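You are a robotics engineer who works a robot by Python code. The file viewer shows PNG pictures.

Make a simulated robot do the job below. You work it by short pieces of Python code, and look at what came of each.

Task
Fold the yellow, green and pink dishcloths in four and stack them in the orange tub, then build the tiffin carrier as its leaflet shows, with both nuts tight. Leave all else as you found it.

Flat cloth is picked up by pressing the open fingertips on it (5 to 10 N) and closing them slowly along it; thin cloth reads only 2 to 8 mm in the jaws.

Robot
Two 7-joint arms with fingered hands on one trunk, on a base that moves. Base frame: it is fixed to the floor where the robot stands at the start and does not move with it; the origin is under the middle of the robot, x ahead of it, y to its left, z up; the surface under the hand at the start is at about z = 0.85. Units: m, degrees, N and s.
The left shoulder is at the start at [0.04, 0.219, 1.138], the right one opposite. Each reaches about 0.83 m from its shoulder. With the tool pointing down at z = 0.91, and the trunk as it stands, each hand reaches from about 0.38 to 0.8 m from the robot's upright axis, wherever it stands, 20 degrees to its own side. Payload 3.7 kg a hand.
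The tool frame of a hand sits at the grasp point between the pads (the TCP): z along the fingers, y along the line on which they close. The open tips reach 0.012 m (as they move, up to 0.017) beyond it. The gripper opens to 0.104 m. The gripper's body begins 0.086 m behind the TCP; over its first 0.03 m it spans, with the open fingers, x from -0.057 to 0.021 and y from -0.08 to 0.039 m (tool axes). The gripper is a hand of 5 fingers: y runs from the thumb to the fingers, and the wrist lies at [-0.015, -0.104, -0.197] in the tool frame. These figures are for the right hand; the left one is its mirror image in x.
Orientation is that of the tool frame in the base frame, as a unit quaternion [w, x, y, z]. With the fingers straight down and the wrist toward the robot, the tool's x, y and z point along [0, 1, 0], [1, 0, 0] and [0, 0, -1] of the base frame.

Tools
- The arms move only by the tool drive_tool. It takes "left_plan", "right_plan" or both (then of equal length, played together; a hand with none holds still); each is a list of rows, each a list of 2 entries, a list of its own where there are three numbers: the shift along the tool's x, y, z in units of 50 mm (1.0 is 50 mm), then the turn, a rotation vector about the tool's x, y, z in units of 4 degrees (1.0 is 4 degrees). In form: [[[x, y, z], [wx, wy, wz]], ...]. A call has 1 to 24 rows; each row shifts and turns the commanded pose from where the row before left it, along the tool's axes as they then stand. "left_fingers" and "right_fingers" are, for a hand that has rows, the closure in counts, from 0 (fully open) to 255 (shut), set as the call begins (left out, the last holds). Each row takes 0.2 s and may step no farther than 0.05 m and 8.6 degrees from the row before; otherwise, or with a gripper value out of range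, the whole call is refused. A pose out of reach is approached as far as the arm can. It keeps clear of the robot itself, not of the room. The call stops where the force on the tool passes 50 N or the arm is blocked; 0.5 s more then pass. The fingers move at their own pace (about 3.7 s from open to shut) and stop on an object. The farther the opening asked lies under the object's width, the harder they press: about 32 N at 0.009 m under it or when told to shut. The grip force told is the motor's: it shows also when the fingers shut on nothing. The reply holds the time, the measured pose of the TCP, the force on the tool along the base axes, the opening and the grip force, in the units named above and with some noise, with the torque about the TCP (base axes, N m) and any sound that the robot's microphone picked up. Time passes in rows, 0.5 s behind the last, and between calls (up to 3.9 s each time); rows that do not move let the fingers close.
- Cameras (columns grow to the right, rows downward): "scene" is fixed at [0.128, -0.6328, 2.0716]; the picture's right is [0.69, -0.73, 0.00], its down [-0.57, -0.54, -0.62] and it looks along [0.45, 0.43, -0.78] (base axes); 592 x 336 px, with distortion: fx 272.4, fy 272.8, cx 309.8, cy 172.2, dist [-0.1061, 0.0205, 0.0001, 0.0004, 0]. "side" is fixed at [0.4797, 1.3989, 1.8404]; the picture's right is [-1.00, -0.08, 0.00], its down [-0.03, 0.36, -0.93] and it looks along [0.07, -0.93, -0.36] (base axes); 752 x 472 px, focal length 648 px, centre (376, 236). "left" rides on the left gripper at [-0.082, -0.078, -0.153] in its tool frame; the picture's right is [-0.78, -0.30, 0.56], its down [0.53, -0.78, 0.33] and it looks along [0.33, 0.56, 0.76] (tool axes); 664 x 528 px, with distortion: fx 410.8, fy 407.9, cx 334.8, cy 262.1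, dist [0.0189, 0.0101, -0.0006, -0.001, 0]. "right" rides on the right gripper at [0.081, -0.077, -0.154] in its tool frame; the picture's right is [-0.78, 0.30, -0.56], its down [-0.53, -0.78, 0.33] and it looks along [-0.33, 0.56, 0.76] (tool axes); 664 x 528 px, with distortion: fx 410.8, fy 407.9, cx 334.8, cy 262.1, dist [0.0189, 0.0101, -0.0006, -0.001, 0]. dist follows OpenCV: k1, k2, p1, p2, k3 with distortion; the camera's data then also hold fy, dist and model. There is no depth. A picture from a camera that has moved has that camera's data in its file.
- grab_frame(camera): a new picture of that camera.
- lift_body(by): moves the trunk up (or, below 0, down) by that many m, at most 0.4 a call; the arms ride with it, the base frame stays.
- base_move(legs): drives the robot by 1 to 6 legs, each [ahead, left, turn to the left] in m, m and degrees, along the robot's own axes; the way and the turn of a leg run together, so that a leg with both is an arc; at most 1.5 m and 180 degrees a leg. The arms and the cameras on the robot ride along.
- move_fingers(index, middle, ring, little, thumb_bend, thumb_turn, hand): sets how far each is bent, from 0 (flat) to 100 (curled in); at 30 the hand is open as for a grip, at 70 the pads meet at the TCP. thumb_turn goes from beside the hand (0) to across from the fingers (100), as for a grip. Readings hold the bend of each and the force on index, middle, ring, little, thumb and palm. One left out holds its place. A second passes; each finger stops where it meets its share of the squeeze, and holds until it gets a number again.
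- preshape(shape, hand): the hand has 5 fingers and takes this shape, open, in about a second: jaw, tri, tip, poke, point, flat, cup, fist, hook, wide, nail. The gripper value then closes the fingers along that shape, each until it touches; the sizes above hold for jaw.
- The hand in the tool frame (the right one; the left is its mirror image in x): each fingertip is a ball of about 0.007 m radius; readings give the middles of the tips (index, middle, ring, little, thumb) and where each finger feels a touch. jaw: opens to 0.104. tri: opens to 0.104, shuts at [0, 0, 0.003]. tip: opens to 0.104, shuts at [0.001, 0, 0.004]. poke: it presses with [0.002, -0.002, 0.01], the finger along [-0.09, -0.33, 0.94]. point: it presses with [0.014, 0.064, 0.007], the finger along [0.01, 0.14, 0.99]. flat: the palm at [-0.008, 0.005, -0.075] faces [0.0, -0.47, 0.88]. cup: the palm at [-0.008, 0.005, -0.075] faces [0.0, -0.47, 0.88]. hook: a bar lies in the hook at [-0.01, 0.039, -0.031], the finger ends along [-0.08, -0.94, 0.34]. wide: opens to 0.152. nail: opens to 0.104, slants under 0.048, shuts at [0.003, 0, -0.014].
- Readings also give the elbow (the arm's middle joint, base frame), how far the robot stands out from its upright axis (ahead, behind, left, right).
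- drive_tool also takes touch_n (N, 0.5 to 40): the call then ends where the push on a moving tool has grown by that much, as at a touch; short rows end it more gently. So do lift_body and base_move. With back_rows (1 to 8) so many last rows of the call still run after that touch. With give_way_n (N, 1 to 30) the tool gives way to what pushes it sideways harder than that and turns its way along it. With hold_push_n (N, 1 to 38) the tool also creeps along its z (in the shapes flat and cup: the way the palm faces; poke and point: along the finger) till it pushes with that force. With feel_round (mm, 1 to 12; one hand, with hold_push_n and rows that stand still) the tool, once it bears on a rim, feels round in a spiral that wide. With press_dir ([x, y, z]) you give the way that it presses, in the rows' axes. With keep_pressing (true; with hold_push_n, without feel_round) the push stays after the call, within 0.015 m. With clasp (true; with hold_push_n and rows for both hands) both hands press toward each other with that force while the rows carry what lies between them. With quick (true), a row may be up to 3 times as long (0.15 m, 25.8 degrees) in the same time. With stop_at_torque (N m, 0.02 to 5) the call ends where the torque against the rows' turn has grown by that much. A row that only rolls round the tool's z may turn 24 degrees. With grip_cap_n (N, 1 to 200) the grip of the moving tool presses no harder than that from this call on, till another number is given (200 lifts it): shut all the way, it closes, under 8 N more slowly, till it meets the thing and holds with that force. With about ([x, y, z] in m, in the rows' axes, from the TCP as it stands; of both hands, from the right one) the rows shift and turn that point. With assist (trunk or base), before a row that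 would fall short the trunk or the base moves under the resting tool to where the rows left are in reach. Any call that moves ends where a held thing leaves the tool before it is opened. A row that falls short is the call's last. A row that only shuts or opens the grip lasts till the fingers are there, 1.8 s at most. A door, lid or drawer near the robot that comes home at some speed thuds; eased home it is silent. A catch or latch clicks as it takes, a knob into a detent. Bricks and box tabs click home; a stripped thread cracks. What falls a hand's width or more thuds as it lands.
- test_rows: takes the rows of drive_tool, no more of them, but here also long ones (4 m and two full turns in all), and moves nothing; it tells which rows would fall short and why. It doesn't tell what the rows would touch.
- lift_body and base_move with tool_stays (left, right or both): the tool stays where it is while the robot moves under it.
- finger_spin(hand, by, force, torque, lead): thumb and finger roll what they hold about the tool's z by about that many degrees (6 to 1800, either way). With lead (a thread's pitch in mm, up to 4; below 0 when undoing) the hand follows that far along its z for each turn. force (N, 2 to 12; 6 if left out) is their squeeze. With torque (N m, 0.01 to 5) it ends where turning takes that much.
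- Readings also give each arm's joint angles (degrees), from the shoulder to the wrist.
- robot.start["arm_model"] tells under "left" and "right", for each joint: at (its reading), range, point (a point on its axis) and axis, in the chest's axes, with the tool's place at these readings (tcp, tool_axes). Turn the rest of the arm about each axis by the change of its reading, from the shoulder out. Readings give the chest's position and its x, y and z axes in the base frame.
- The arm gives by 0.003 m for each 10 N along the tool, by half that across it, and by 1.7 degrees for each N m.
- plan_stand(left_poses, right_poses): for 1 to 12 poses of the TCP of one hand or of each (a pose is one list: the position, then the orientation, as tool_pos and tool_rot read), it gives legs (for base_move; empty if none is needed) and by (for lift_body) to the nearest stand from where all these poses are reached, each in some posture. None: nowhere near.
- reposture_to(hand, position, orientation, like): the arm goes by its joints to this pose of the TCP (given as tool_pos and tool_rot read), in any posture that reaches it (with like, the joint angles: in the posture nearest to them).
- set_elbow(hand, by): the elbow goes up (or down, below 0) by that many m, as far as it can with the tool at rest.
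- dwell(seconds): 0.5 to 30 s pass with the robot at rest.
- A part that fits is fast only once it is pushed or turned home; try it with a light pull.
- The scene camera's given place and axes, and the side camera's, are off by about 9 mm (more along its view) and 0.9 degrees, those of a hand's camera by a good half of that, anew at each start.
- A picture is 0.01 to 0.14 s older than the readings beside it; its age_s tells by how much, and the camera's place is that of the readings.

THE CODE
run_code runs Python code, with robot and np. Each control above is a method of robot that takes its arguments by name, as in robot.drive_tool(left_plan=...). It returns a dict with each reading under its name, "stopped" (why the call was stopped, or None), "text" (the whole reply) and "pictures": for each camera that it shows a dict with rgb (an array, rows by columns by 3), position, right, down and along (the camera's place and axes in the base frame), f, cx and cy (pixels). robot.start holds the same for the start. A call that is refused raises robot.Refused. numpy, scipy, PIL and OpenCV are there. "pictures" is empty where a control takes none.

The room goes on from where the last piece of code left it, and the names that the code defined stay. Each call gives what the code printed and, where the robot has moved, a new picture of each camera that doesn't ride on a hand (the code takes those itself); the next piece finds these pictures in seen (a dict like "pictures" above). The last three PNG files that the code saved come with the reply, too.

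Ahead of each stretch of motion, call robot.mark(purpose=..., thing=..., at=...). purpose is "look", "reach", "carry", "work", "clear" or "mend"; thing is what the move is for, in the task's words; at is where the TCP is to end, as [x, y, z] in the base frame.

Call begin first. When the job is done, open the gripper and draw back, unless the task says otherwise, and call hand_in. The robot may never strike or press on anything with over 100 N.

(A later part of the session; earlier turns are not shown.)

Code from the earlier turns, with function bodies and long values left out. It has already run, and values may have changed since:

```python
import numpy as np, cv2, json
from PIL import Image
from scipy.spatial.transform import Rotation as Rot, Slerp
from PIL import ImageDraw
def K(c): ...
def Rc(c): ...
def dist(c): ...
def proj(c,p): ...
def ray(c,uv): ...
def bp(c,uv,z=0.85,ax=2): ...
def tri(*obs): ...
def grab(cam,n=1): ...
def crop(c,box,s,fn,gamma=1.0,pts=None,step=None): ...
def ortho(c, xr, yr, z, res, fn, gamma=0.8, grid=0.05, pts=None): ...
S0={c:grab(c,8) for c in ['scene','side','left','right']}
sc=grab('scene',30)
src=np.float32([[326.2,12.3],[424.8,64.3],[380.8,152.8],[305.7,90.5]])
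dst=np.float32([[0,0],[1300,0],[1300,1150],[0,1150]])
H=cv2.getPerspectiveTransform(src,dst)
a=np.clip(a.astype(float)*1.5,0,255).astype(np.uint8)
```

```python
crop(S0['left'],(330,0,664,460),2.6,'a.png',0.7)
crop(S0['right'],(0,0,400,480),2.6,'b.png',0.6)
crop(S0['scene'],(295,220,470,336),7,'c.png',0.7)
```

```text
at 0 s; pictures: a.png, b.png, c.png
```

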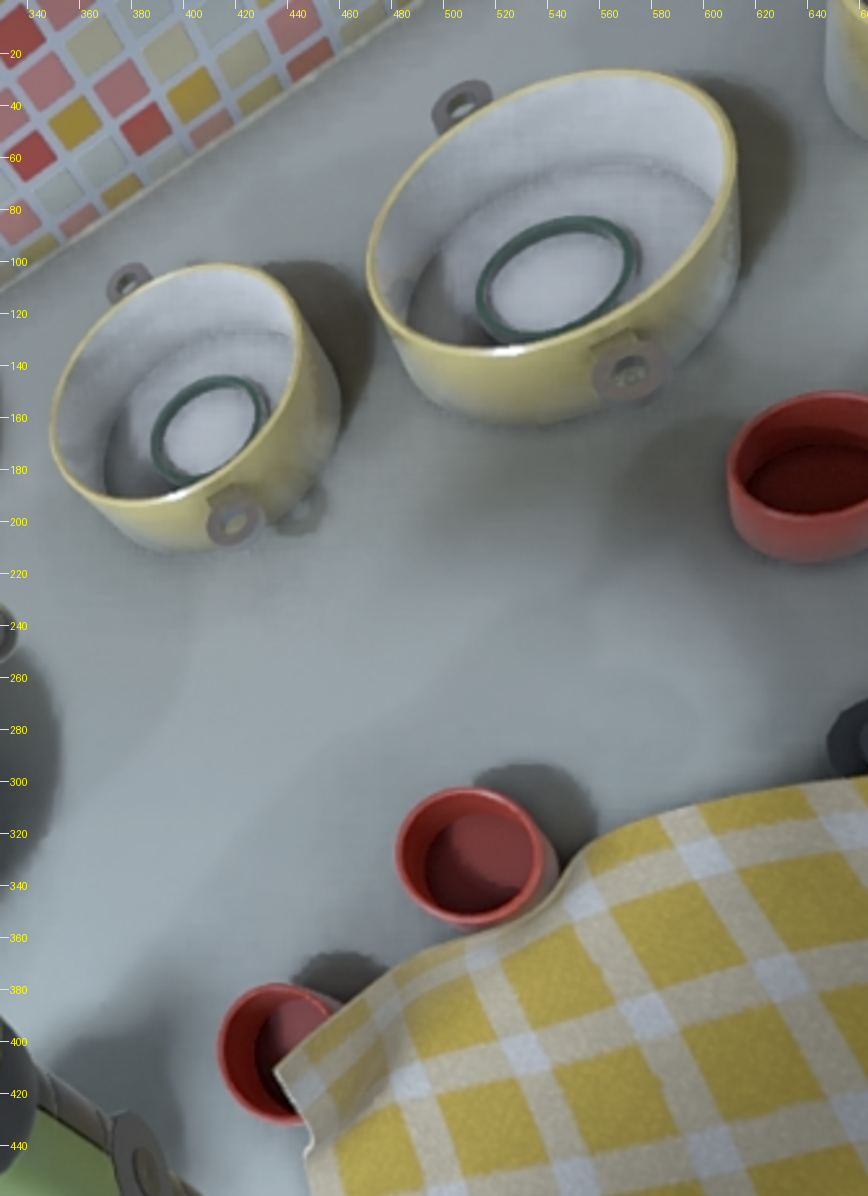

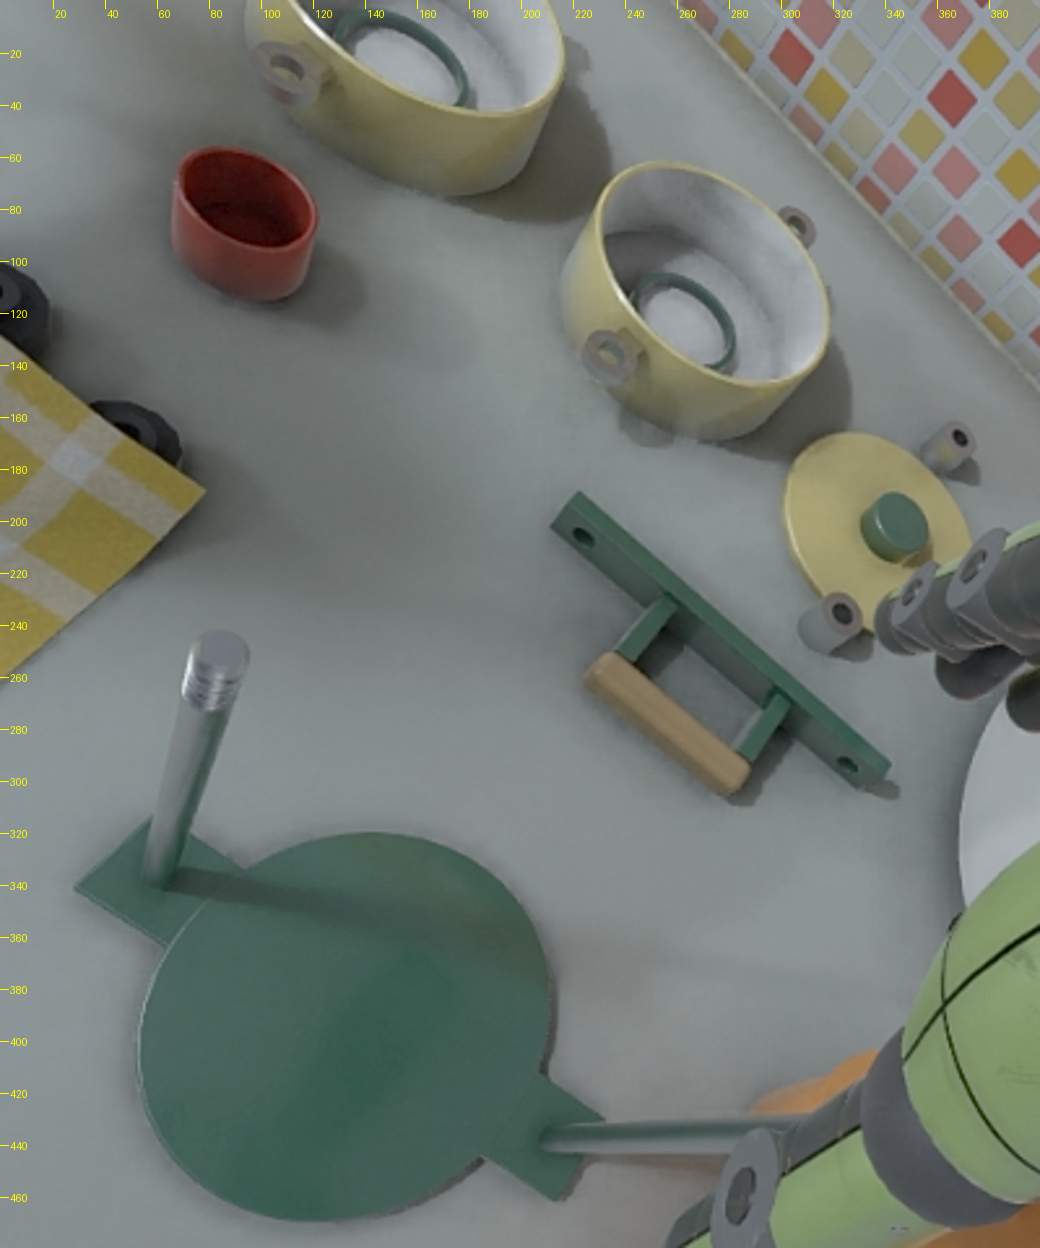

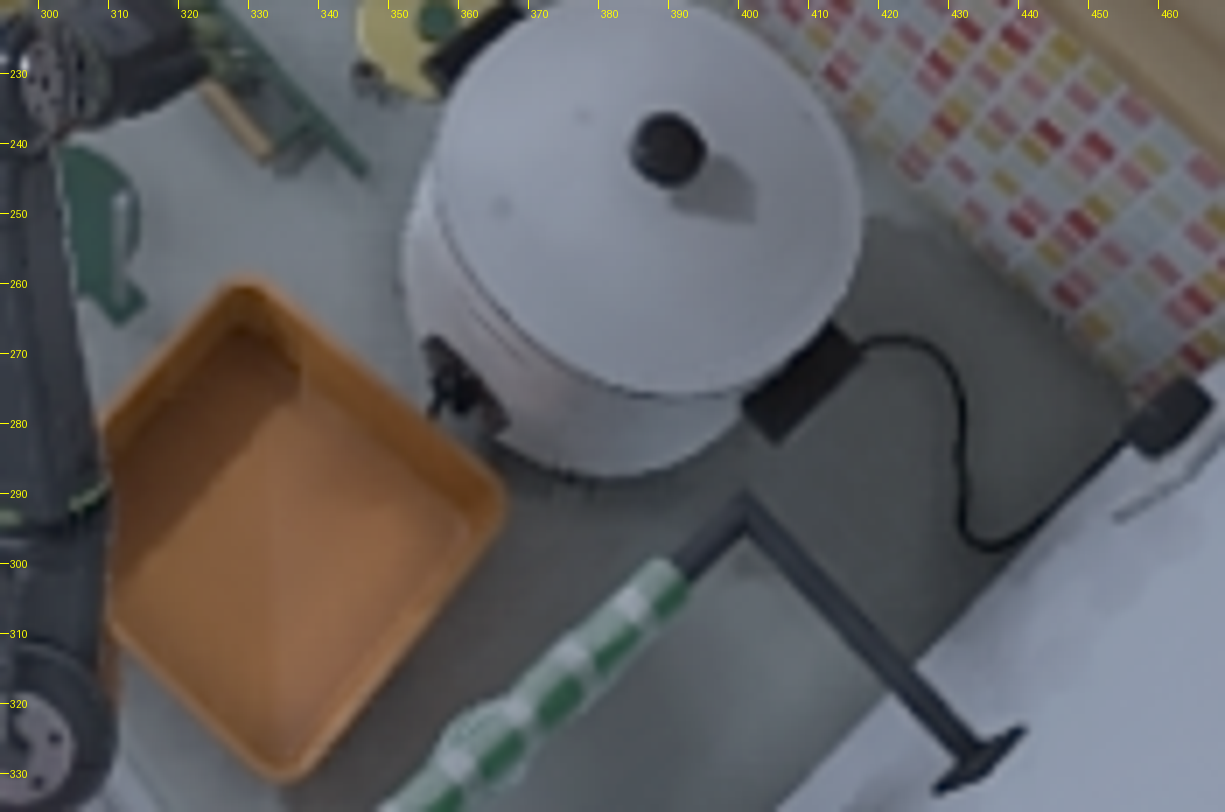

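```python
from scipy.optimize import least_squares
def cp(x0,y0,s): return lambda X,Y:(X/s+x0-0.5,Y/s+y0-0.5)
sd=cp(240,300,5); sn=cp(225,150,8); lf=cp(330,0,2.6); rt=cp(0,0,2.6); sd2=cp(420,150,6); sn2=cp(295,220,7); sd3=cp(180,140,2.6)
OBS={
'Af':dict(side=sd(80,456),scene=sn(752,87),left=lf(128,282)),
'An':dict(side=sd(350,484),scene=sn(603,187),left=lf(233,522)),
'Bf':dict(side=sd(215,316),scene=sn(857,218),left=lf(462,104)),
'Bn':dict(side=sd(463,350),scene=sn(698,331),left=lf(630,371),right=rt(287,68)),
'Cf':dict(side=sd(301,178),scene=sn(1015,365),right=rt(796,225)),
'Cn':dict(scene=sn(839,463),right=rt(610,353)),
'Lf':dict(side=sd(381,102),scene=sn(1142,520),right=rt(960,437)),
'Ln':dict(scene=sn(977,643),right=rt(843,612)),
'Lk':dict(side=sd(488,120),scene=sn(1060,580),right=rt(899,522)),
'c3':dict(side=sd(563,346),scene=sn(665,397),right=rt(248,198)),
'c2':dict(side=sd(640,500),scene=sn(459,331),left=lf(470,856)),
'c1':dict(scene=sn(352,287),left=lf(285,1053)),
'yNL':dict(side=sd(1137,754),scene=sn(68,462)),
'yFR':dict(side=sd(747,325),scene=sn(613,541),right=rt(206,491)),
'tabLn':dict(side=sd(958,320),right=rt(74,887)),
'tabLf':dict(side=sd(911,316),right=rt(150,818)),
'tabRf':dict(scene=sn(727,905),right=rt(606,1118)),
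'tabRn':dict(scene=sn(697,930),right=rt(556,1201)),
'rail0':dict(side=sd2(82,187),scene=sn2(745,508)),
'mount':dict(side=sd2(119,130),scene=sn2(981,760)),
'g0':dict(side=sd2(163,176),scene=sn2(673,570)),
'cook':dict(side=sd3(498,247),scene=sn2(668,147)),
'lthumb':dict(side=sd(805,270)),
}
def q2R(q): return Rot.from_quat([q[1],q[2],q[3],q[0]]).as_matrix()
def R2q(R):
    q=Rot.from_matrix(R).as_quat(); return [q[3],q[0],q[1],q[2]]
st=robot.start
known={'lthumb':np.array(st['left_tool_pos'])+q2R(st['left_tool_rot'])@np.array(st['left_fingertips'][4])}
def adj(c,x):
    d=dict(c); R=Rc(c); dR=Rot.from_rotvec(x[3:6]).as_matrix(); R2=dR@R
    d['position']=c['position']+R.T@x[:3]; d['right'],d['down'],d['along']=R2; return d
cams=['scene','side','left','right']; names=[n for n in OBS if n not in known]
p0=np.array([tri(*[(S0[c],uv) for c,uv in OBS[n].items()])[0] for n in names])
def res(x):
    C={c:adj(S0[c],x[6*i:6*i+6]) for i,c in enumerate(cams)}
    Pn=dict(zip(names,x[24:].reshape(-1,3))); Pn.update(known); r=[]
    for n,o in OBS.items():
        for c,uv in o.items(): r+=list((proj(C[c],Pn[n])[0]-uv)/({'scene':0.4,'side':0.5}.get(c,0.8) if n not in known else 1.2))
    for i,c in enumerate(cams):
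        k=1 if i<2 else 0.6
        r+=list(x[6*i:6*i+3]/(0.007*k))+list(x[6*i+3:6*i+6]/np.radians(0.6*k))
    r.append((Pn['yNL'][2]-0.852)/0.004)
    for a,b in [('Af','An'),('Bf','Bn'),('Cf','Cn'),('Lf','Ln'),('c1','c2'),('c2','c3'),('tabLn','tabRn'),('tabLf','tabRf'),('tabLn','tabLf')]: r.append((Pn[a][2]-Pn[b][2])/0.0007)
    return np.array(r)
s=least_squares(res,np.r_[np.zeros(24),p0.ravel()],loss='soft_l1')
print(s.cost,np.abs(s.fun).max())
DX={c:s.x[6*i:6*i+6] for i,c in enumerate(cams)}
for c in cams: print(c,DX[c][:3],np.degrees(DX[c][3:]))
PT=dict(zip(names,s.x[24:].reshape(-1,3)))
for n in names: print(n,PT[n])
C0={c:adj(S0[c],DX[c]) for c in cams}
print('yNR',bp(C0['scene'],sn(276,774),0.852), 'yFL',bp(C0['left'],lf(275,1070),PT['c1'][2]+0.004))
```

```text
12.924744984434312 2.0616434489010516
scene [-0.0032  0.0006 -0.0073] [ 0.436   0.5339 -0.3117]
side [-0.0008 -0.0021  0.0082] [ 0.1894 -0.1436  0.2069]
left [-0.0032 -0.0031 -0.0018] [0.0298 0.1212 0.2587]
right [ 0.0004 -0.0036  0.001 ] [-0.0825 -0.1702 -0.1424]
Af [0.886  0.0386 0.8874]
An [0.7467 0.0519 0.8875]
Bf [ 0.8458 -0.0947  0.887 ]
Bn [ 0.7085 -0.0726  0.887 ]
Cf [ 0.8274 -0.2459  0.8859]
Cn [ 0.6922 -0.2112  0.8859]
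Lf [ 0.8016 -0.3704  0.87  ]
Ln [ 0.6645 -0.348   0.87  ]
Lk [ 0.7328 -0.3585  0.866 ]
c3 [ 0.6566 -0.0917  0.8802]
c2 [0.6021 0.0432 0.8802]
c1 [0.5751 0.1198 0.8802]
yNL [0.3635 0.1729 0.8486]
yFR [ 0.5609 -0.1388  0.8687]
tabLn [ 0.4455 -0.1784  0.8528]
tabLf [ 0.4702 -0.1822  0.8527]
tabRf [ 0.4463 -0.3457  0.8528]
tabRn [ 0.4192 -0.3416  0.8528]
rail0 [ 0.4502 -0.6842  1.2361]
mount [ 0.43   -0.8121  1.2345]
g0 [ 0.4055 -0.6752  1.2459]
cook [ 0.6448 -0.5535  1.0885]
yNR [[ 0.3186 -0.0954  0.852 ]] yFL [[0.5712 0.1235 0.8842]]
at 0 s; pictures: none, as the robot has not moved
```

```python
cs,cd=C0['scene'],C0['side']
def bplane(c,uv,p0,n):
    d=ray(c,uv); t=((np.array(p0)-c['position'])@n)/(d@n); return c['position']+d*t[:,None]
print('counter edge',bp(cs,[sn(0,405),sn(400,985),sn2(110,745)],0.85))
print('wall base',bp(C0['right'],[rt(690,35),rt(1040,395)],0.85),bp(C0['left'],[lf(0,292),lf(420,5)],0.85))
print('rail dir',bp(cs,[sn2(745,508),sn2(672,574),sn2(410,810)],1.238))
th=np.radians(-9.5); ex=np.array([np.cos(th),np.sin(th),0]); ey=np.array([-np.sin(th),np.cos(th),0])
for n,uv in dict(rail0=(82,187),g0=(163,176),g1=(606,206),p0=(703,212),p1=(1115,240),pb0=(667,483),pb1=(1108,508),gb1=(575,405),gb=(555,460)).items():
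    print(n,bplane(cd,sd2(*uv),PT['rail0'],ey))
print('mount2',bplane(cd,sd2(1208,200),PT['mount'],ey))
# tub
print('tub rim corner far-right', tri((cs,sn2(285,783)),(cd,sd3(790,367))))
for z in (0.91,0.92,0.93):
    print(z,bp(cs,[sn2(243,265),sn2(517,500),sn2(285,795),sn2(108,430),sn2(108,620)],z), bp(cd,[sd3(790,365),sd3(801,436),sd3(622,428)],z))
print('bottle',tri((cs,sn(195,95)),(cd,sd(703,510))), bp(cs,sn(228,225),0.85))
print('rodtopL',bplane(C0['right'],rt(219,655),bp(C0['right'],rt(155,882),0.853)[0],np.array([1.,0,0])),bp(C0['right'],[rt(155,882),rt(548,1140)],0.853))
ortho(cs,(0.15,0.95),(-0.85,0.45),0.85,0.001,'a.png',0.7,0.05);
crop(cd,(380,250,520,345),8,'b.png',0.7)
```

```text
counter edge [[ 0.3585  0.2409  0.85  ]
 [ 0.2851 -0.2418  0.85  ]
 [ 0.2361 -0.5098  0.85  ]]
wall base [[ 0.9379 -0.1542  0.85  ]
 [ 0.8995 -0.4174  0.85  ]] [[ 0.9887  0.0996  0.85  ]
 [ 0.9495 -0.1241  0.85  ]]
rail dir [[ 0.4494 -0.6841  1.238 ]
 [ 0.4061 -0.6761  1.238 ]
 [ 0.2628 -0.6512  1.238 ]]
rail0 [[ 0.4504 -0.6843  1.2362]]
g0 [[ 0.4065 -0.6769  1.2457]]
g1 [[ 0.172  -0.6377  1.2467]]
p0 [[ 0.1222 -0.6293  1.2472]]
p1 [[-0.0834 -0.5949  1.248 ]]
pb0 [[ 0.1272 -0.6302  1.0929]]
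pb1 [[-0.0982 -0.5925  1.1004]]
gb1 [[ 0.179  -0.6388  1.1333]]
gb [[ 0.187  -0.6402  1.1006]]
mount2 [[-0.1635 -0.7127  1.237 ]]
tub rim corner far-right (array([ 0.2764, -0.5986,  0.9198]), array([0.0042, 0.0042]))
0.91 [[ 0.4892 -0.3862  0.91  ]
 [ 0.4903 -0.6001  0.91  ]
 [ 0.2773 -0.6029  0.91  ]
 [ 0.3563 -0.3951  0.91  ]
 [ 0.2777 -0.4696  0.91  ]] [[ 0.2696 -0.6242  0.91  ]
 [ 0.2718 -0.4239  0.91  ]
 [ 0.4847 -0.4264  0.91  ]]
0.92 [[ 0.486  -0.3883  0.92  ]
 [ 0.4872 -0.6004  0.92  ]
 [ 0.276  -0.6032  0.92  ]
 [ 0.3542 -0.3972  0.92  ]
 [ 0.2764 -0.471   0.92  ]] [[ 0.2719 -0.6025  0.92  ]
 [ 0.2741 -0.4044  0.92  ]
 [ 0.4847 -0.4069  0.92  ]]
0.93 [[ 0.4829 -0.3904  0.93  ]
 [ 0.484  -0.6007  0.93  ]
 [ 0.2747 -0.6035  0.93  ]
 [ 0.3522 -0.3992  0.93  ]
 [ 0.275  -0.4724  0.93  ]] [[ 0.2742 -0.5808  0.93  ]
 [ 0.2763 -0.3849  0.93  ]
 [ 0.4846 -0.3873  0.93  ]]
bottle (array([0.5579, 0.2297, 1.0093]), array([0.0014, 0.0014])) [[0.5612 0.2455 0.85  ]]
rodtopL [[ 0.455  -0.1938  1.0383]] [[ 0.455  -0.1937  0.853 ]
 [ 0.4337 -0.3308  0.853 ]]
at 0 s; pictures: a.png, b.png
```

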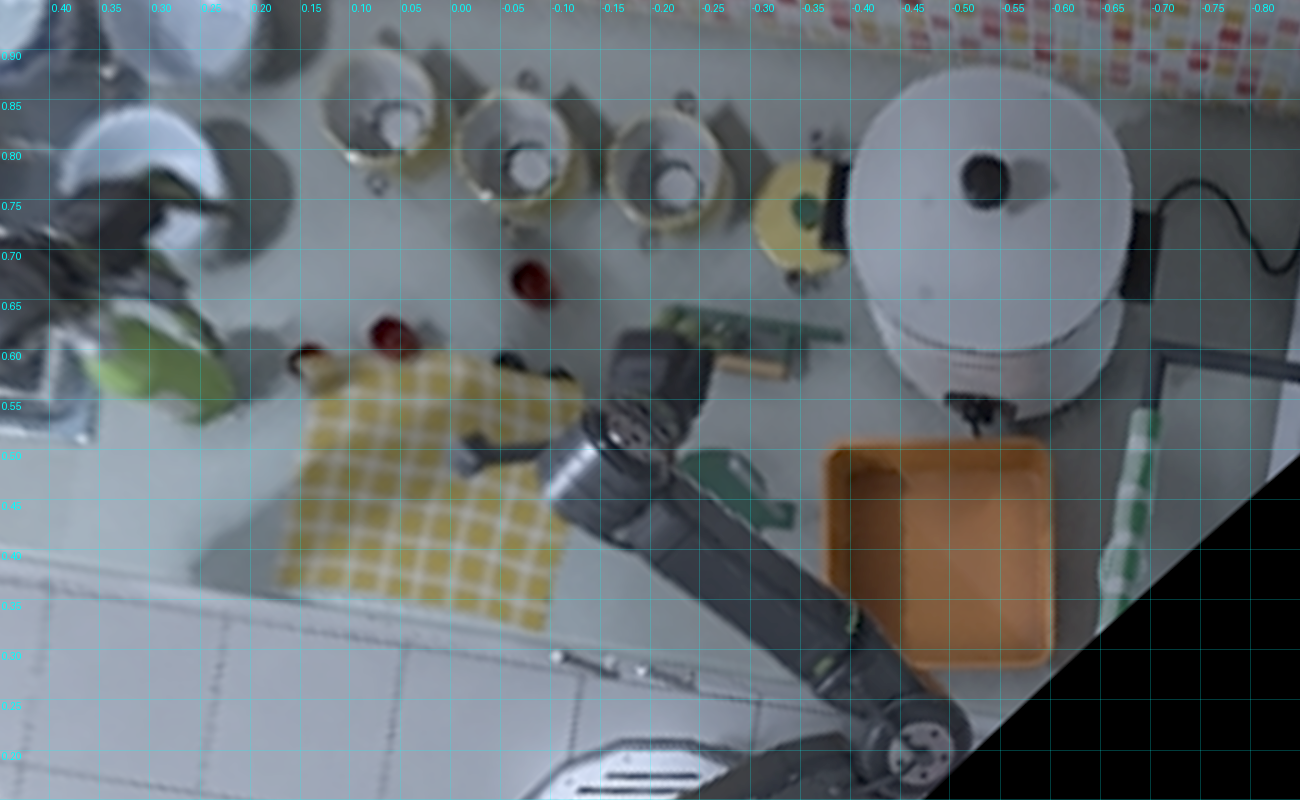

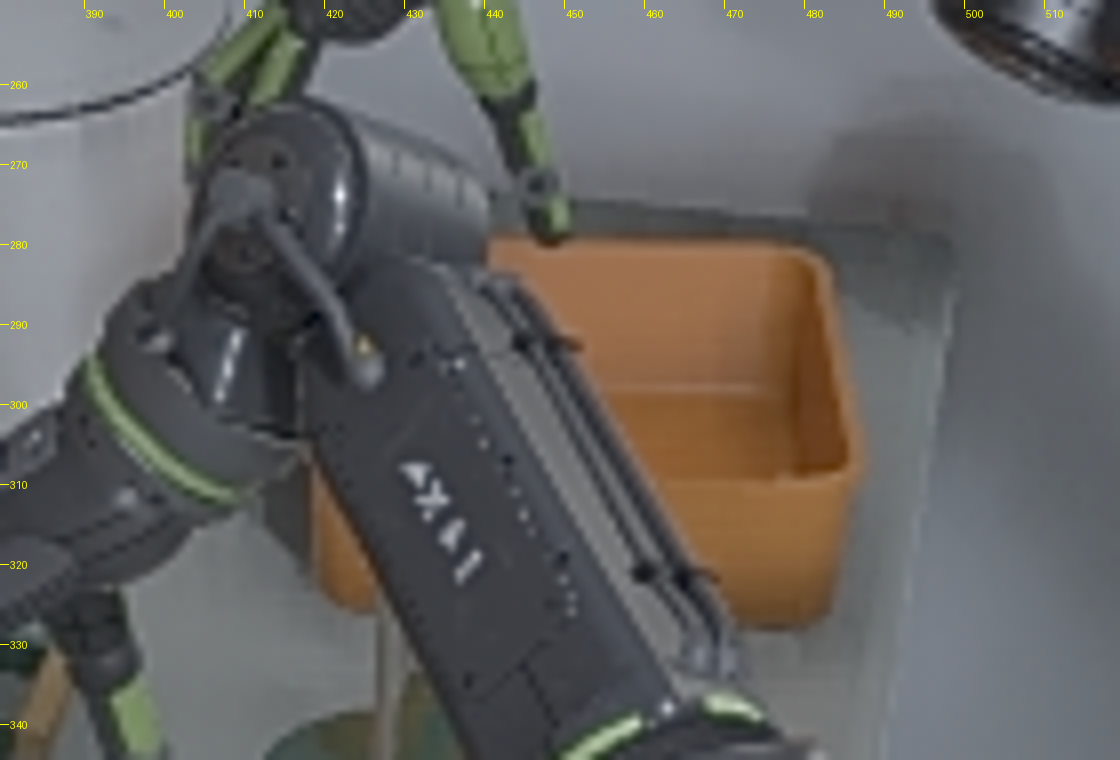

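```python
TH=np.radians(-9.3); EA=np.array([np.cos(TH),np.sin(TH),0]); EB=np.array([-np.sin(TH),np.cos(TH),0]); EZ=np.array([0,0,1.])
def W(a,b,z): return a*EA+b*EB+z*EZ
def AB(p): p=np.array(p); return np.stack([p@EA,p@EB,p[...,2]],-1)
R0=np.array([[0,1,0],[1,0,0],[0,0,-1.]]).T
def rv(ax,deg): return Rot.from_rotvec(np.array(ax,float)*np.radians(deg)).as_matrix()
def ORI(yaw=0,pitch=0,tilt=0):
    # yaw from counter normal; pitch>0 fingers point forward; tilt>0 fingers point to the left
    return rv(EZ,np.degrees(TH)+yaw)@rv([0,1,0],-pitch)@rv([1,0,0],tilt)@R0
LAST=dict(robot.start); LOG=[]
def upd(r):
    global LAST
    LAST=dict(LAST); LAST.update({k:v for k,v in r.items() if k!='pictures'}); LOG.append({k:v for k,v in r.items() if k!='pictures'}); return r
def pose(h): return np.array(LAST[h+'_tool_pos'],float),q2R(LAST[h+'_tool_rot'])
def show(hs=('left','right')):
    if isinstance(hs,str): hs=[hs]
    print('t',LAST['clock'],'stopped:',LAST['stopped'],'base',LAST['robot x, y, heading'],'chest z',LAST['chest position'][2])
    for h in hs:
        p,R=pose(h); print(' ',h,'xyz',p,'abz',AB(p),'F',LAST[h+'_ft_force'],'T',LAST[h+'_ft_torque'],'open',LAST[h+'_opening'],'grip',LAST[h+'_gripper_force'],'ff',LAST[h+'_finger forces'],'\n     q',LAST[h+'_joint angles'],'elbow',LAST[h+'_elbow'])
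def torows(p,R,poses):
    out=[]
    for p2,R2 in poses:
        out.append([list(map(float,R.T@(p2-p)/0.05)),list(map(float,np.degrees(Rot.from_matrix(R.T@R2).as_rotvec())/4))]); p,R=p2,R2
    return out
def dense(start,wps,rnd):
    P=[start]+[(np.array(p,float),R) for p,R in wps]; M=60; ps=[];Rs=[]
    for (p,R),(p2,R2) in zip(P[:-1],P[1:]):
        w=Rot.from_matrix(R.T@R2).as_rotvec()
        for t in np.arange(M)/M: ps.append(p+(p2-p)*t); Rs.append(R@Rot.from_rotvec(w*t).as_matrix())
    ps.append(P[-1][0]);Rs.append(P[-1][1]); ps=np.array(ps); base=ps.copy()
    for k in range(1,len(P)-1):
        l1=np.linalg.norm(P[k][0]-P[k-1][0]); l2=np.linalg.norm(P[k+1][0]-P[k][0])
        if min(l1,l2)<1e-4 or rnd<=0: continue
        n1=int(M*min(0.5,rnd/l1)); n2=int(M*min(0.5,rnd/l2))
        if n1<1 or n2<1: continue
        A,B,Cc=base[k*M-n1],base[k*M],base[k*M+n2]
        for i in range(-n1,n2+1):
            t=0.5+0.5*(i/n1 if i<0 else i/n2); ps[k*M+i]=(1-t)**2*A+2*t*(1-t)*B+t*t*Cc
    return ps,np.array(Rs)
def plan(wp,v=0.035,w=7.0,rnd=0.04,starts=None,ease=True,nmin=1):
    D={h:dense((starts or {}).get(h) or pose(h),x,rnd) for h,x in wp.items()}
    cost=0
    for ps,Rs in D.values():
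        dr=np.degrees(Rot.from_matrix(np.einsum('nji,njk->nik',Rs[:-1],Rs[1:])).magnitude())
        cost=np.maximum(cost,np.maximum(np.linalg.norm(np.diff(ps,axis=0),axis=1)/v,dr/w))
    cum=np.r_[0,np.cumsum(cost+1e-9)]; T=cum[-1]
    n=max(nmin,int(np.ceil(T+(1.0 if ease and T>1.5 else 0)-1e-6)),1); wts=np.ones(n)
    if ease and n>=3: wts[0]=wts[-1]=0.5
    s=np.cumsum(wts)/wts.sum()*T; idx=np.interp(s,cum,np.arange(len(cum)))
    out={}
    for h,(ps,Rs) in D.items():
        sl=Slerp(np.arange(len(ps)),Rot.from_matrix(Rs))
        out[h]=[(np.array([np.interp(i,np.arange(len(ps)),ps[:,k]) for k in range(3)]),sl(min(i,len(ps)-1)).as_matrix()) for i in idx]
    return out
PIC={}
def go(wp,v=0.035,w=7.0,rnd=0.04,fing=None,hold=0,starts=None,ease=True,nmin=1,**kw):
    pl=plan(wp,v,w,rnd,starts,ease,nmin)
    rows={h:torows(*((starts or {}).get(h) or pose(h)),x)+[[[0,0,0],[0,0,0]]]*hold for h,x in pl.items()}
    n=len(next(iter(rows.values()))); k=int(np.ceil(n/24)); m=int(np.ceil(n/k))
    for i in range(0,n,m):
        a={h+'_plan':x[i:i+m] for h,x in rows.items()}
        if fing and i==0:
            for h,f in fing.items(): a[h+'_fingers']=int(f)
        r=upd(robot.drive_tool(**a,**kw))
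        if r['stopped']: print('STOP',r['stopped']); break
    return r
def test(wp,starts=None,v=0.05,w=8.5,rnd=0.04):
    n=1
    while True:
        pl=plan(wp,v*n,w*n,rnd,None,False)
        if len(next(iter(pl.values())))<=24: break
        n*=1.2
    r=robot.test_rows(**{h+'_plan':torows(*pose(h),x) for h,x in pl.items()}); print(r['text']); return r
def still(hs,n,fing=None,**kw):
    if isinstance(hs,str): hs=[hs]
    a={h+'_plan':[[[0,0,0],[0,0,0]]]*n for h in hs}
    for h,f in (fing or {}).items(): a[h+'_fingers']=int(f)
    return upd(robot.drive_tool(**a,**kw))
def mark(p,t,at): robot.mark(purpose=p,thing=t,at=[float(x) for x in at])
def G(cam,n=3): return adj(grab(cam,n),DX[cam])
RL=ORI(0,0,-4); RR=ORI(0,0,4)
bl,br=0.194,-0.012
def two(pts): return dict(left=[(W(a,bl,z),ORI(0,p,-4)) for a,z,p in pts],right=[(W(a,br,z),ORI(0,p,4)) for a,z,p in pts])
wp=two([(0.4535,1.08,0),(0.4535,0.866,0),(0.4535,1.01,0),(0.52,1.0,0),(0.38,0.875,15)])
test(wp)
wp=two([(0.4535,1.08,0),(0.4535,0.866,0),(0.4535,1.01,0),(0.34,1.0,0),(0.47,0.875,0)])
test(wp)
test(dict(right=[(W(0.44,-0.01,1.1),ORI(0)),(W(0.44,0.09,1.0),ORI(90)),(W(0.44,0.09,0.866),ORI(90)),(W(0.40,0.09,1.08),ORI(90)),(W(0.36,-0.2,1.1),ORI(40)),(np.array([0.29,-0.5,1.03]),ORI(9.3)),(np.array([0.43,-0.5,0.88]),ORI(9.3))],left=[(W(0.5,0.35,1.15),ORI(0))]*7))
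```

```text
every row is in reach
left fingertips at the last pose, as now bent (base frame): [[0.46, 0.116, 0.888], [0.465, 0.132, 0.887], [0.468, 0.149, 0.89], [0.463, 0.166, 0.906], [0.35, 0.14, 0.859]]
right fingertips at the last pose, as now bent (base frame): [[0.429, -0.075, 0.889], [0.428, -0.092, 0.887], [0.424, -0.109, 0.89], [0.415, -0.124, 0.907], [0.316, -0.063, 0.859]]
every row is in reach
left fingertips at the last pose, as now bent (base frame): [[0.55, 0.101, 0.873], [0.554, 0.118, 0.871], [0.558, 0.134, 0.874], [0.558, 0.151, 0.892], [0.436, 0.126, 0.874]]
right fingertips at the last pose, as now bent (base frame): [[0.519, -0.09, 0.874], [0.517, -0.107, 0.871], [0.515, -0.124, 0.874], [0.51, -0.14, 0.892], [0.403, -0.077, 0.874]]
right hand would fall short: row 8, 9, 10, 11, 12, 13, 19, 20 (row 8: joint 7 at its end (1 is at the shoulder); short by 0.004 m and 3.0 degrees; another posture of the arm reaches the last pose; with assist the robot looks for a place from which the rows are in reach)
left fingertips at the last pose, as now bent (base frame): [[0.605, 0.25, 1.148], [0.609, 0.267, 1.147], [0.613, 0.284, 1.151], [0.612, 0.299, 1.17], [0.491, 0.275, 1.149]]
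right fingertips at the last pose, as now bent (base frame): [[0.487, -0.493, 0.878], [0.488, -0.51, 0.877], [0.488, -0.527, 0.881], [0.486, -0.542, 0.9], [0.37, -0.499, 0.879]]
at 0 s; pictures: scene, side
```

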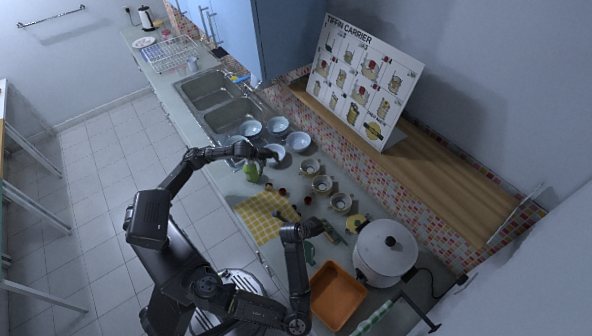

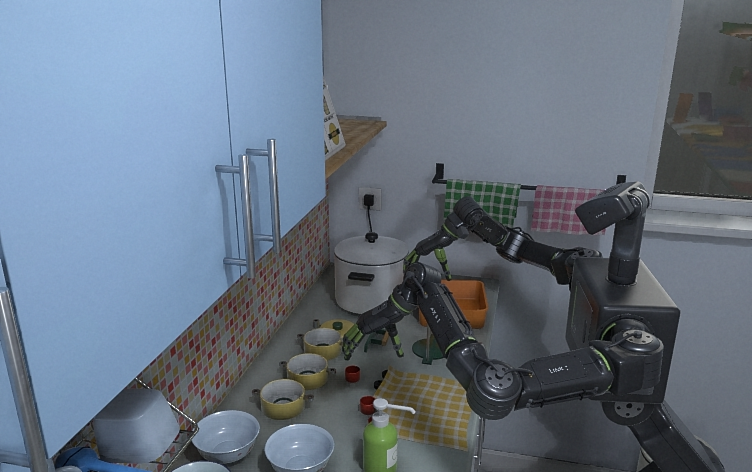

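```python
AM=robot.start['arm_model']
def chest(): return np.array(LAST['chest position']),np.array(LAST['chest axes']).T
def FK(h,q,ch=None,full=False):
    m=AM[h]; cp_,cR=ch or chest(); R=np.eye(3); t=np.zeros(3); pts=[];axs=[]
    for i in range(7):
        a=np.array(m['axis'][i]);a=a/np.linalg.norm(a); p=np.array(m['point'][i])
        pts.append(cR@(R@p+t)+cp_); axs.append(cR@R@a)
        Ri=Rot.from_rotvec(a*np.radians(q[i]-m['at'][i])).as_matrix()
        t=R@(p-Ri@p)+t; R=R@Ri
    p=cR@(R@np.array(m['tcp'])+t)+cp_; Rt=cR@R@np.array(m['tool_axes']).T
    return (p,Rt,np.array(pts),np.array(axs)) if full else (p,Rt)
def IK(h,p,R,q0,ch=None,it=60,null=0.15):
    q=np.array(q0,float); rg=np.array(AM[h]['range']); mid=rg.mean(1); hw=(rg[:,1]-rg[:,0])/2
    for k in range(it):
        pp,RR_,pts,axs=FK(h,q,ch,True)
        e=np.r_[p-pp,0.2*Rot.from_matrix(R@RR_.T).as_rotvec()]
        J=np.r_[np.cross(axs,pp-pts).T,0.2*axs.T]
        Jp=J.T@np.linalg.inv(J@J.T+1e-4*np.eye(6))
        g=-((q-mid)/hw)**5*(null if k<it-10 else 0)
        dq=Jp@e+(np.eye(7)-Jp@J)@g
        dq*=min(1,0.25/(np.abs(dq).max()+1e-9))
        q=np.clip(q+np.degrees(dq),rg[:,0]+2,rg[:,1]-2)
    pp,RR_=FK(h,q,ch)
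    return q,np.linalg.norm(p-pp),np.degrees(Rot.from_matrix(R@RR_.T).magnitude())
def flip(q):
    q=np.array(q,float).copy(); q[4]-=180*np.sign(q[4]); q[5]*=-1; q[6]-=180*np.sign(q[6]); return q
def seq(h,q,wps,ch=None):
    for p,R in wps:
        q,e,a=IK(h,np.array(p),R,q,ch); f=FK(h,q,ch,True)
        print(np.round(AB(p),3),np.round(q),'err %.3f %.1f'%(e,a),'elb',np.round(AB(f[2][3]),2),'wr',np.round(AB(f[2][5]),2))
    return q
for h in ('left','right'): print(FK(h,LAST[h+'_joint angles'])[0],pose(h)[0])
qr=LAST['right_joint angles']; ql=LAST['left_joint angles']
wps=[(W(0.4535,br,1.05),ORI(0)),(W(0.4535,br,0.866),ORI(0)),(W(0.38,br,0.87),ORI(0,15)),(W(0.44,0.09,0.95),ORI(45)),(W(0.44,0.09,0.866),ORI(90)),(W(0.40,0.09,1.08),ORI(90)),(W(0.36,-0.2,1.1),ORI(40)),(np.array([0.29,-0.5,1.03]),ORI(9.3)),(np.array([0.43,-0.5,0.88]),ORI(9.3))]
seq('right',qr,wps); print(); seq('right',flip(qr),wps); print()
seq('left',ql,[(W(0.4535,bl,1.05),ORI(0)),(W(0.4535,bl,0.866),ORI(0)),(W(0.38,bl,0.87),ORI(0,15)),(W(0.44,0.09,0.95),ORI(-45)),(W(0.44,0.09,0.866),ORI(-90))])
```

```text
[0.5801 0.0981 1.0544] [0.5827 0.0968 1.053 ]
[ 0.4585 -0.2991  1.0653] [ 0.4611 -0.3008  1.0639]
[ 0.453 -0.012  1.05 ] [ 119.   32. -100.  118. -103.   86.  -85.] err 0.000 0.0 elb [ 0.34 -0.32  1.27] wr [ 0.35 -0.03  1.25]
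[ 0.453 -0.012  0.866] [  95.   30. -111.  121. -132.   81.  -71.] err 0.000 0.0 elb [ 0.38 -0.3   1.16] wr [ 0.35 -0.03  1.06]
[ 0.38  -0.012  0.87 ] [ 107.    9. -131.  137. -140.   95.  -33.] err 0.000 0.0 elb [ 0.38 -0.2   1.22] wr [ 0.23 -0.03  1.03]
[0.44 0.09 0.95] [ 104.   26. -104.  113. -114.   57. -118.] err 0.000 0.0 elb [ 0.38 -0.28  1.2 ] wr [0.38 0.01 1.15]
[0.44  0.09  0.866] [  80.   28.  -90.   97.  -90.   50. -170.] err 0.017 25.5 elb [ 0.38 -0.29  1.09] wr [ 0.46 -0.01  1.07]
[0.4  0.09 1.08] [  86.   22.  -58.  102.  -87.   84. -170.] err 0.008 11.5 elb [ 0.39 -0.26  1.13] wr [ 0.42 -0.01  1.28]
[ 0.36 -0.2   1.1 ] [  85.   82.  -44.  134.  -76.   86. -155.] err 0.000 0.0 elb [ 0.18 -0.51  1.15] wr [ 0.29 -0.28  1.3 ]
[ 0.367 -0.447  1.03 ] [ 100.  117.  -77.  120.  -85.   74. -170.] err 0.005 7.1 elb [-0.   -0.52  1.12] wr [ 0.27 -0.48  1.23]
[ 0.505 -0.424  0.88 ] [  68.   94.  -81.  102.  -99.   41. -168.] err 0.000 0.0 elb [ 0.13 -0.52  1.14] wr [ 0.4  -0.46  1.08]

[ 0.453 -0.012  1.05 ] [116.  32. -96. 118.  76. -89.  95.] err 0.000 0.0 elb [ 0.35 -0.32  1.26] wr [ 0.35 -0.03  1.25]
[ 0.453 -0.012  0.866] [ 84.  32. -99. 121.  43. -89. 101.] err 0.000 0.0 elb [ 0.37 -0.32  1.11] wr [ 0.35 -0.03  1.06]
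[ 0.38  -0.012  0.87 ] [  80.   24. -108.  137.   24. -112.  120.] err 0.000 0.0 elb [ 0.38 -0.27  1.08] wr [ 0.23 -0.03  1.03]
[0.44 0.09 0.95] [ 90.  27. -89. 113.  61. -68.  56.] err 0.000 0.0 elb [ 0.38 -0.29  1.14] wr [0.38 0.01 1.15]
[0.44  0.09  0.866] [ 72.  28. -80.  97.  84. -57. -16.] err 0.000 0.0 elb [ 0.37 -0.29  1.05] wr [ 0.45 -0.01  1.06]
[0.4  0.09 1.08] [ 95.  26. -70. 102. 101. -74.  -3.] err 0.000 0.0 elb [ 0.38 -0.29  1.17] wr [ 0.42 -0.01  1.28]
[ 0.36 -0.2   1.1 ] [100.  83. -60. 134. 105. -83.  25.] err 0.000 0.0 elb [ 0.18 -0.51  1.16] wr [ 0.29 -0.28  1.3 ]
[ 0.367 -0.447  1.03 ] [ 89. 119. -71. 120.  98. -68.   2.] err 0.000 0.0 elb [-0.01 -0.51  1.15] wr [ 0.27 -0.48  1.23]
[ 0.505 -0.424  0.88 ] [ 67.  94. -80. 102.  81. -41.  13.] err 0.000 0.0 elb [ 0.13 -0.52  1.14] wr [ 0.4  -0.46  1.08]

[0.453 0.194 1.05 ] [102.  43. -83. 115.  72. -83.  64.] err 0.000 0.0 elb [0.21 0.46 1.19] wr [0.35 0.21 1.25]
[0.453 0.194 0.866] [ 74.  44. -86. 117.  43. -74.  69.] err 0.000 0.0 elb [0.2  0.46 1.07] wr [0.35 0.21 1.06]
[0.38  0.194 0.87 ] [ 56.  53. -80. 140.  12. -81.  78.] err 0.000 0.0 elb [0.14 0.49 1.02] wr [0.23 0.21 1.03]
[0.44 0.09 0.95] [ 81.  35. -77. 112.  72. -65.  23.] err 0.000 0.0 elb [0.24 0.43 1.1 ] wr [0.38 0.17 1.15]
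[0.44  0.09  0.866] [ 68.  29. -72.  91.  96. -69. -45.] err 0.000 0.0 elb [0.25 0.4  1.04] wr [0.46 0.19 1.06]
at 0 s; pictures: none, as the robot has not moved
```

```python
mark('reach','yellow dishcloth',W(0.4535,br,0.866))
r=go(dict(right=[(W(0.47,-0.19,1.15),ORI(5))]),fing=dict(right=125)); show('right'); print(LAST['right_fingertips'])
q,e,a=IK('right',W(0.4535,-0.03,1.12),ORI(0,0,2),[116,32,-96,118,76,-89,95]); print(q,e,a)
try:
    r=upd(robot.reposture_to(hand='right',position=list(W(0.4535,-0.03,1.12)),orientation=R2q(ORI(0,0,2)),like=list(map(float,q))))
    print(r['text'])
except robot.Refused as ex: print('refused',ex)
```

```text
t 2.0 stopped: None base [-0.0034, 0.0034, 0.0] chest z 1.1365
  right xyz [ 0.4322 -0.2624  1.1509] abz [ 0.4689 -0.1891  1.1509] F [0.1, 0.2, -0.1] T [-0.02, 0.0, -0.02] open 0.0524 grip 0.1 ff [0.0, 0.0, 0.0, 0.1, 0.0, 0.1] 
     q [96.1, 57.0, -51.7, 116.0, -101.8, 109.4, -125.4] elbow [0.224, -0.477, 1.1689]
[[0.006, 0.0325, 0.0043], [-0.0112, 0.0343, 0.005], [-0.0273, 0.0339, -0.0008], [-0.0428, 0.0357, -0.012], [0.0011, -0.0348, 0.0031]]
[125.1601  36.1723 -94.6332 114.6477  85.613  -89.3598  87.3531] 8.886119947416683e-17 3.7972765275485155e-14
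clock: 7.7
left_tool_pos: [0.5831, 0.0978, 1.0526]
left_tool_rot: [-0.002, 0.708, 0.706, -0.001]
left_ft_force: [0.1, -0.2, -0.1]
left_ft_torque: [0.02, 0.01, 0.01]
left_opening: 0.1036
left_gripper_force: 0.2
left_shape: jaw
left_bend: [30.0, 30.0, 30.0, 30.0, 30.0, 97.0]
left_finger forces: [0.0, 0.0, 0.0, 0.0, 0.0, 0.0]
left_fingertips: [[-0.0064, 0.0575, 0.0026], [0.0114, 0.059, 0.0045], [0.0286, 0.0599, -0.0004], [0.0438, 0.057, -0.0191], [0.0, -0.0591, 0.0026]]
left_joint angles: [86.9, 25.6, -64.1, 89.2, 54.3, -94.3, 53.6]
left_elbow: [0.3339, 0.3399, 1.1309]
right_tool_pos: [0.4424, -0.1026, 1.12]
right_tool_rot: [-0.01, 0.763, 0.647, 0.012]
right_ft_force: [0.2, 0.1, 0.0]
right_ft_torque: [0.0, 0.03, -0.01]
right_opening: 0.0526
right_gripper_force: 0.2
right_shape: jaw
right_bend: [50.0, 49.0, 50.0, 50.0, 50.0, 100.0]
right_finger forces: [0.1, 0.0, 0.0, 0.1, 0.0, 0.1]
right_fingertips: [[0.006, 0.0325, 0.0043], [-0.0112, 0.0343, 0.005], [-0.0273, 0.0339, -0.0008], [-0.0428, 0.0357, -0.012], [0.0011, -0.0348, 0.0031]]
right_joint angles: [122.7, 36.1, -91.4, 115.2, 84.4, -92.0, 87.8]
right_elbow: [0.2661, -0.39, 1.2828]
trunk travel left (down, up): [-0.375, 0.097]
robot x, y, heading: [-0.0034, 0.0034, 0.0]
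stands out: [0.66, 0.36, 0.41, 0.45]
chest position: [0.0028, -0.0001, 1.1383]
chest axes: [[1.0, 0.0, -0.0025], [0.0, 1.0, 0.0002], [0.0025, -0.0002, 1.0]]
at 8 s; pictures: scene, side
```

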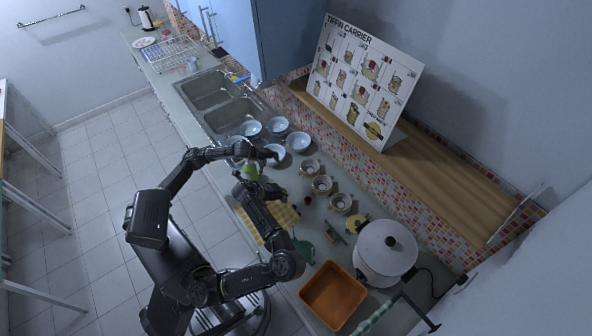

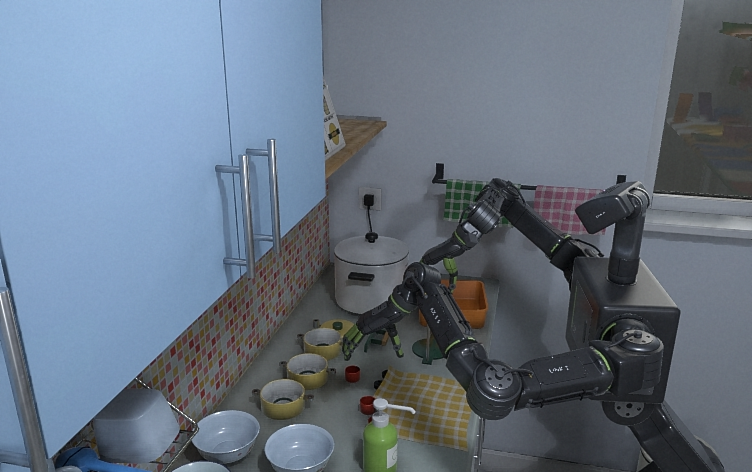

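```python
def orthoAB(c,ar,br_,z,res,fn,gamma=0.7,grid=0.05,pts=None):
    d=dict(c); M=np.array([EA,EB,EZ])
    d['position']=M@c['position']
    for k in ('right','down','along'): d[k]=M@np.array(c[k])
    return ortho(d,ar,br_,z,res,fn,gamma,grid,pts)
R1=G('right',4); 
crop(R1,(0,0,664,528),1.6,'a.png',0.7)
orthoAB(R1,(0.28,0.72),(-0.2,0.34),0.852,0.0005,'b.png')
orthoAB(G('scene',8),(0.28,0.72),(-0.55,0.42),0.852,0.0008,'c.png');
```

```text
at 8 s; pictures: a.png, b.png, c.png
```

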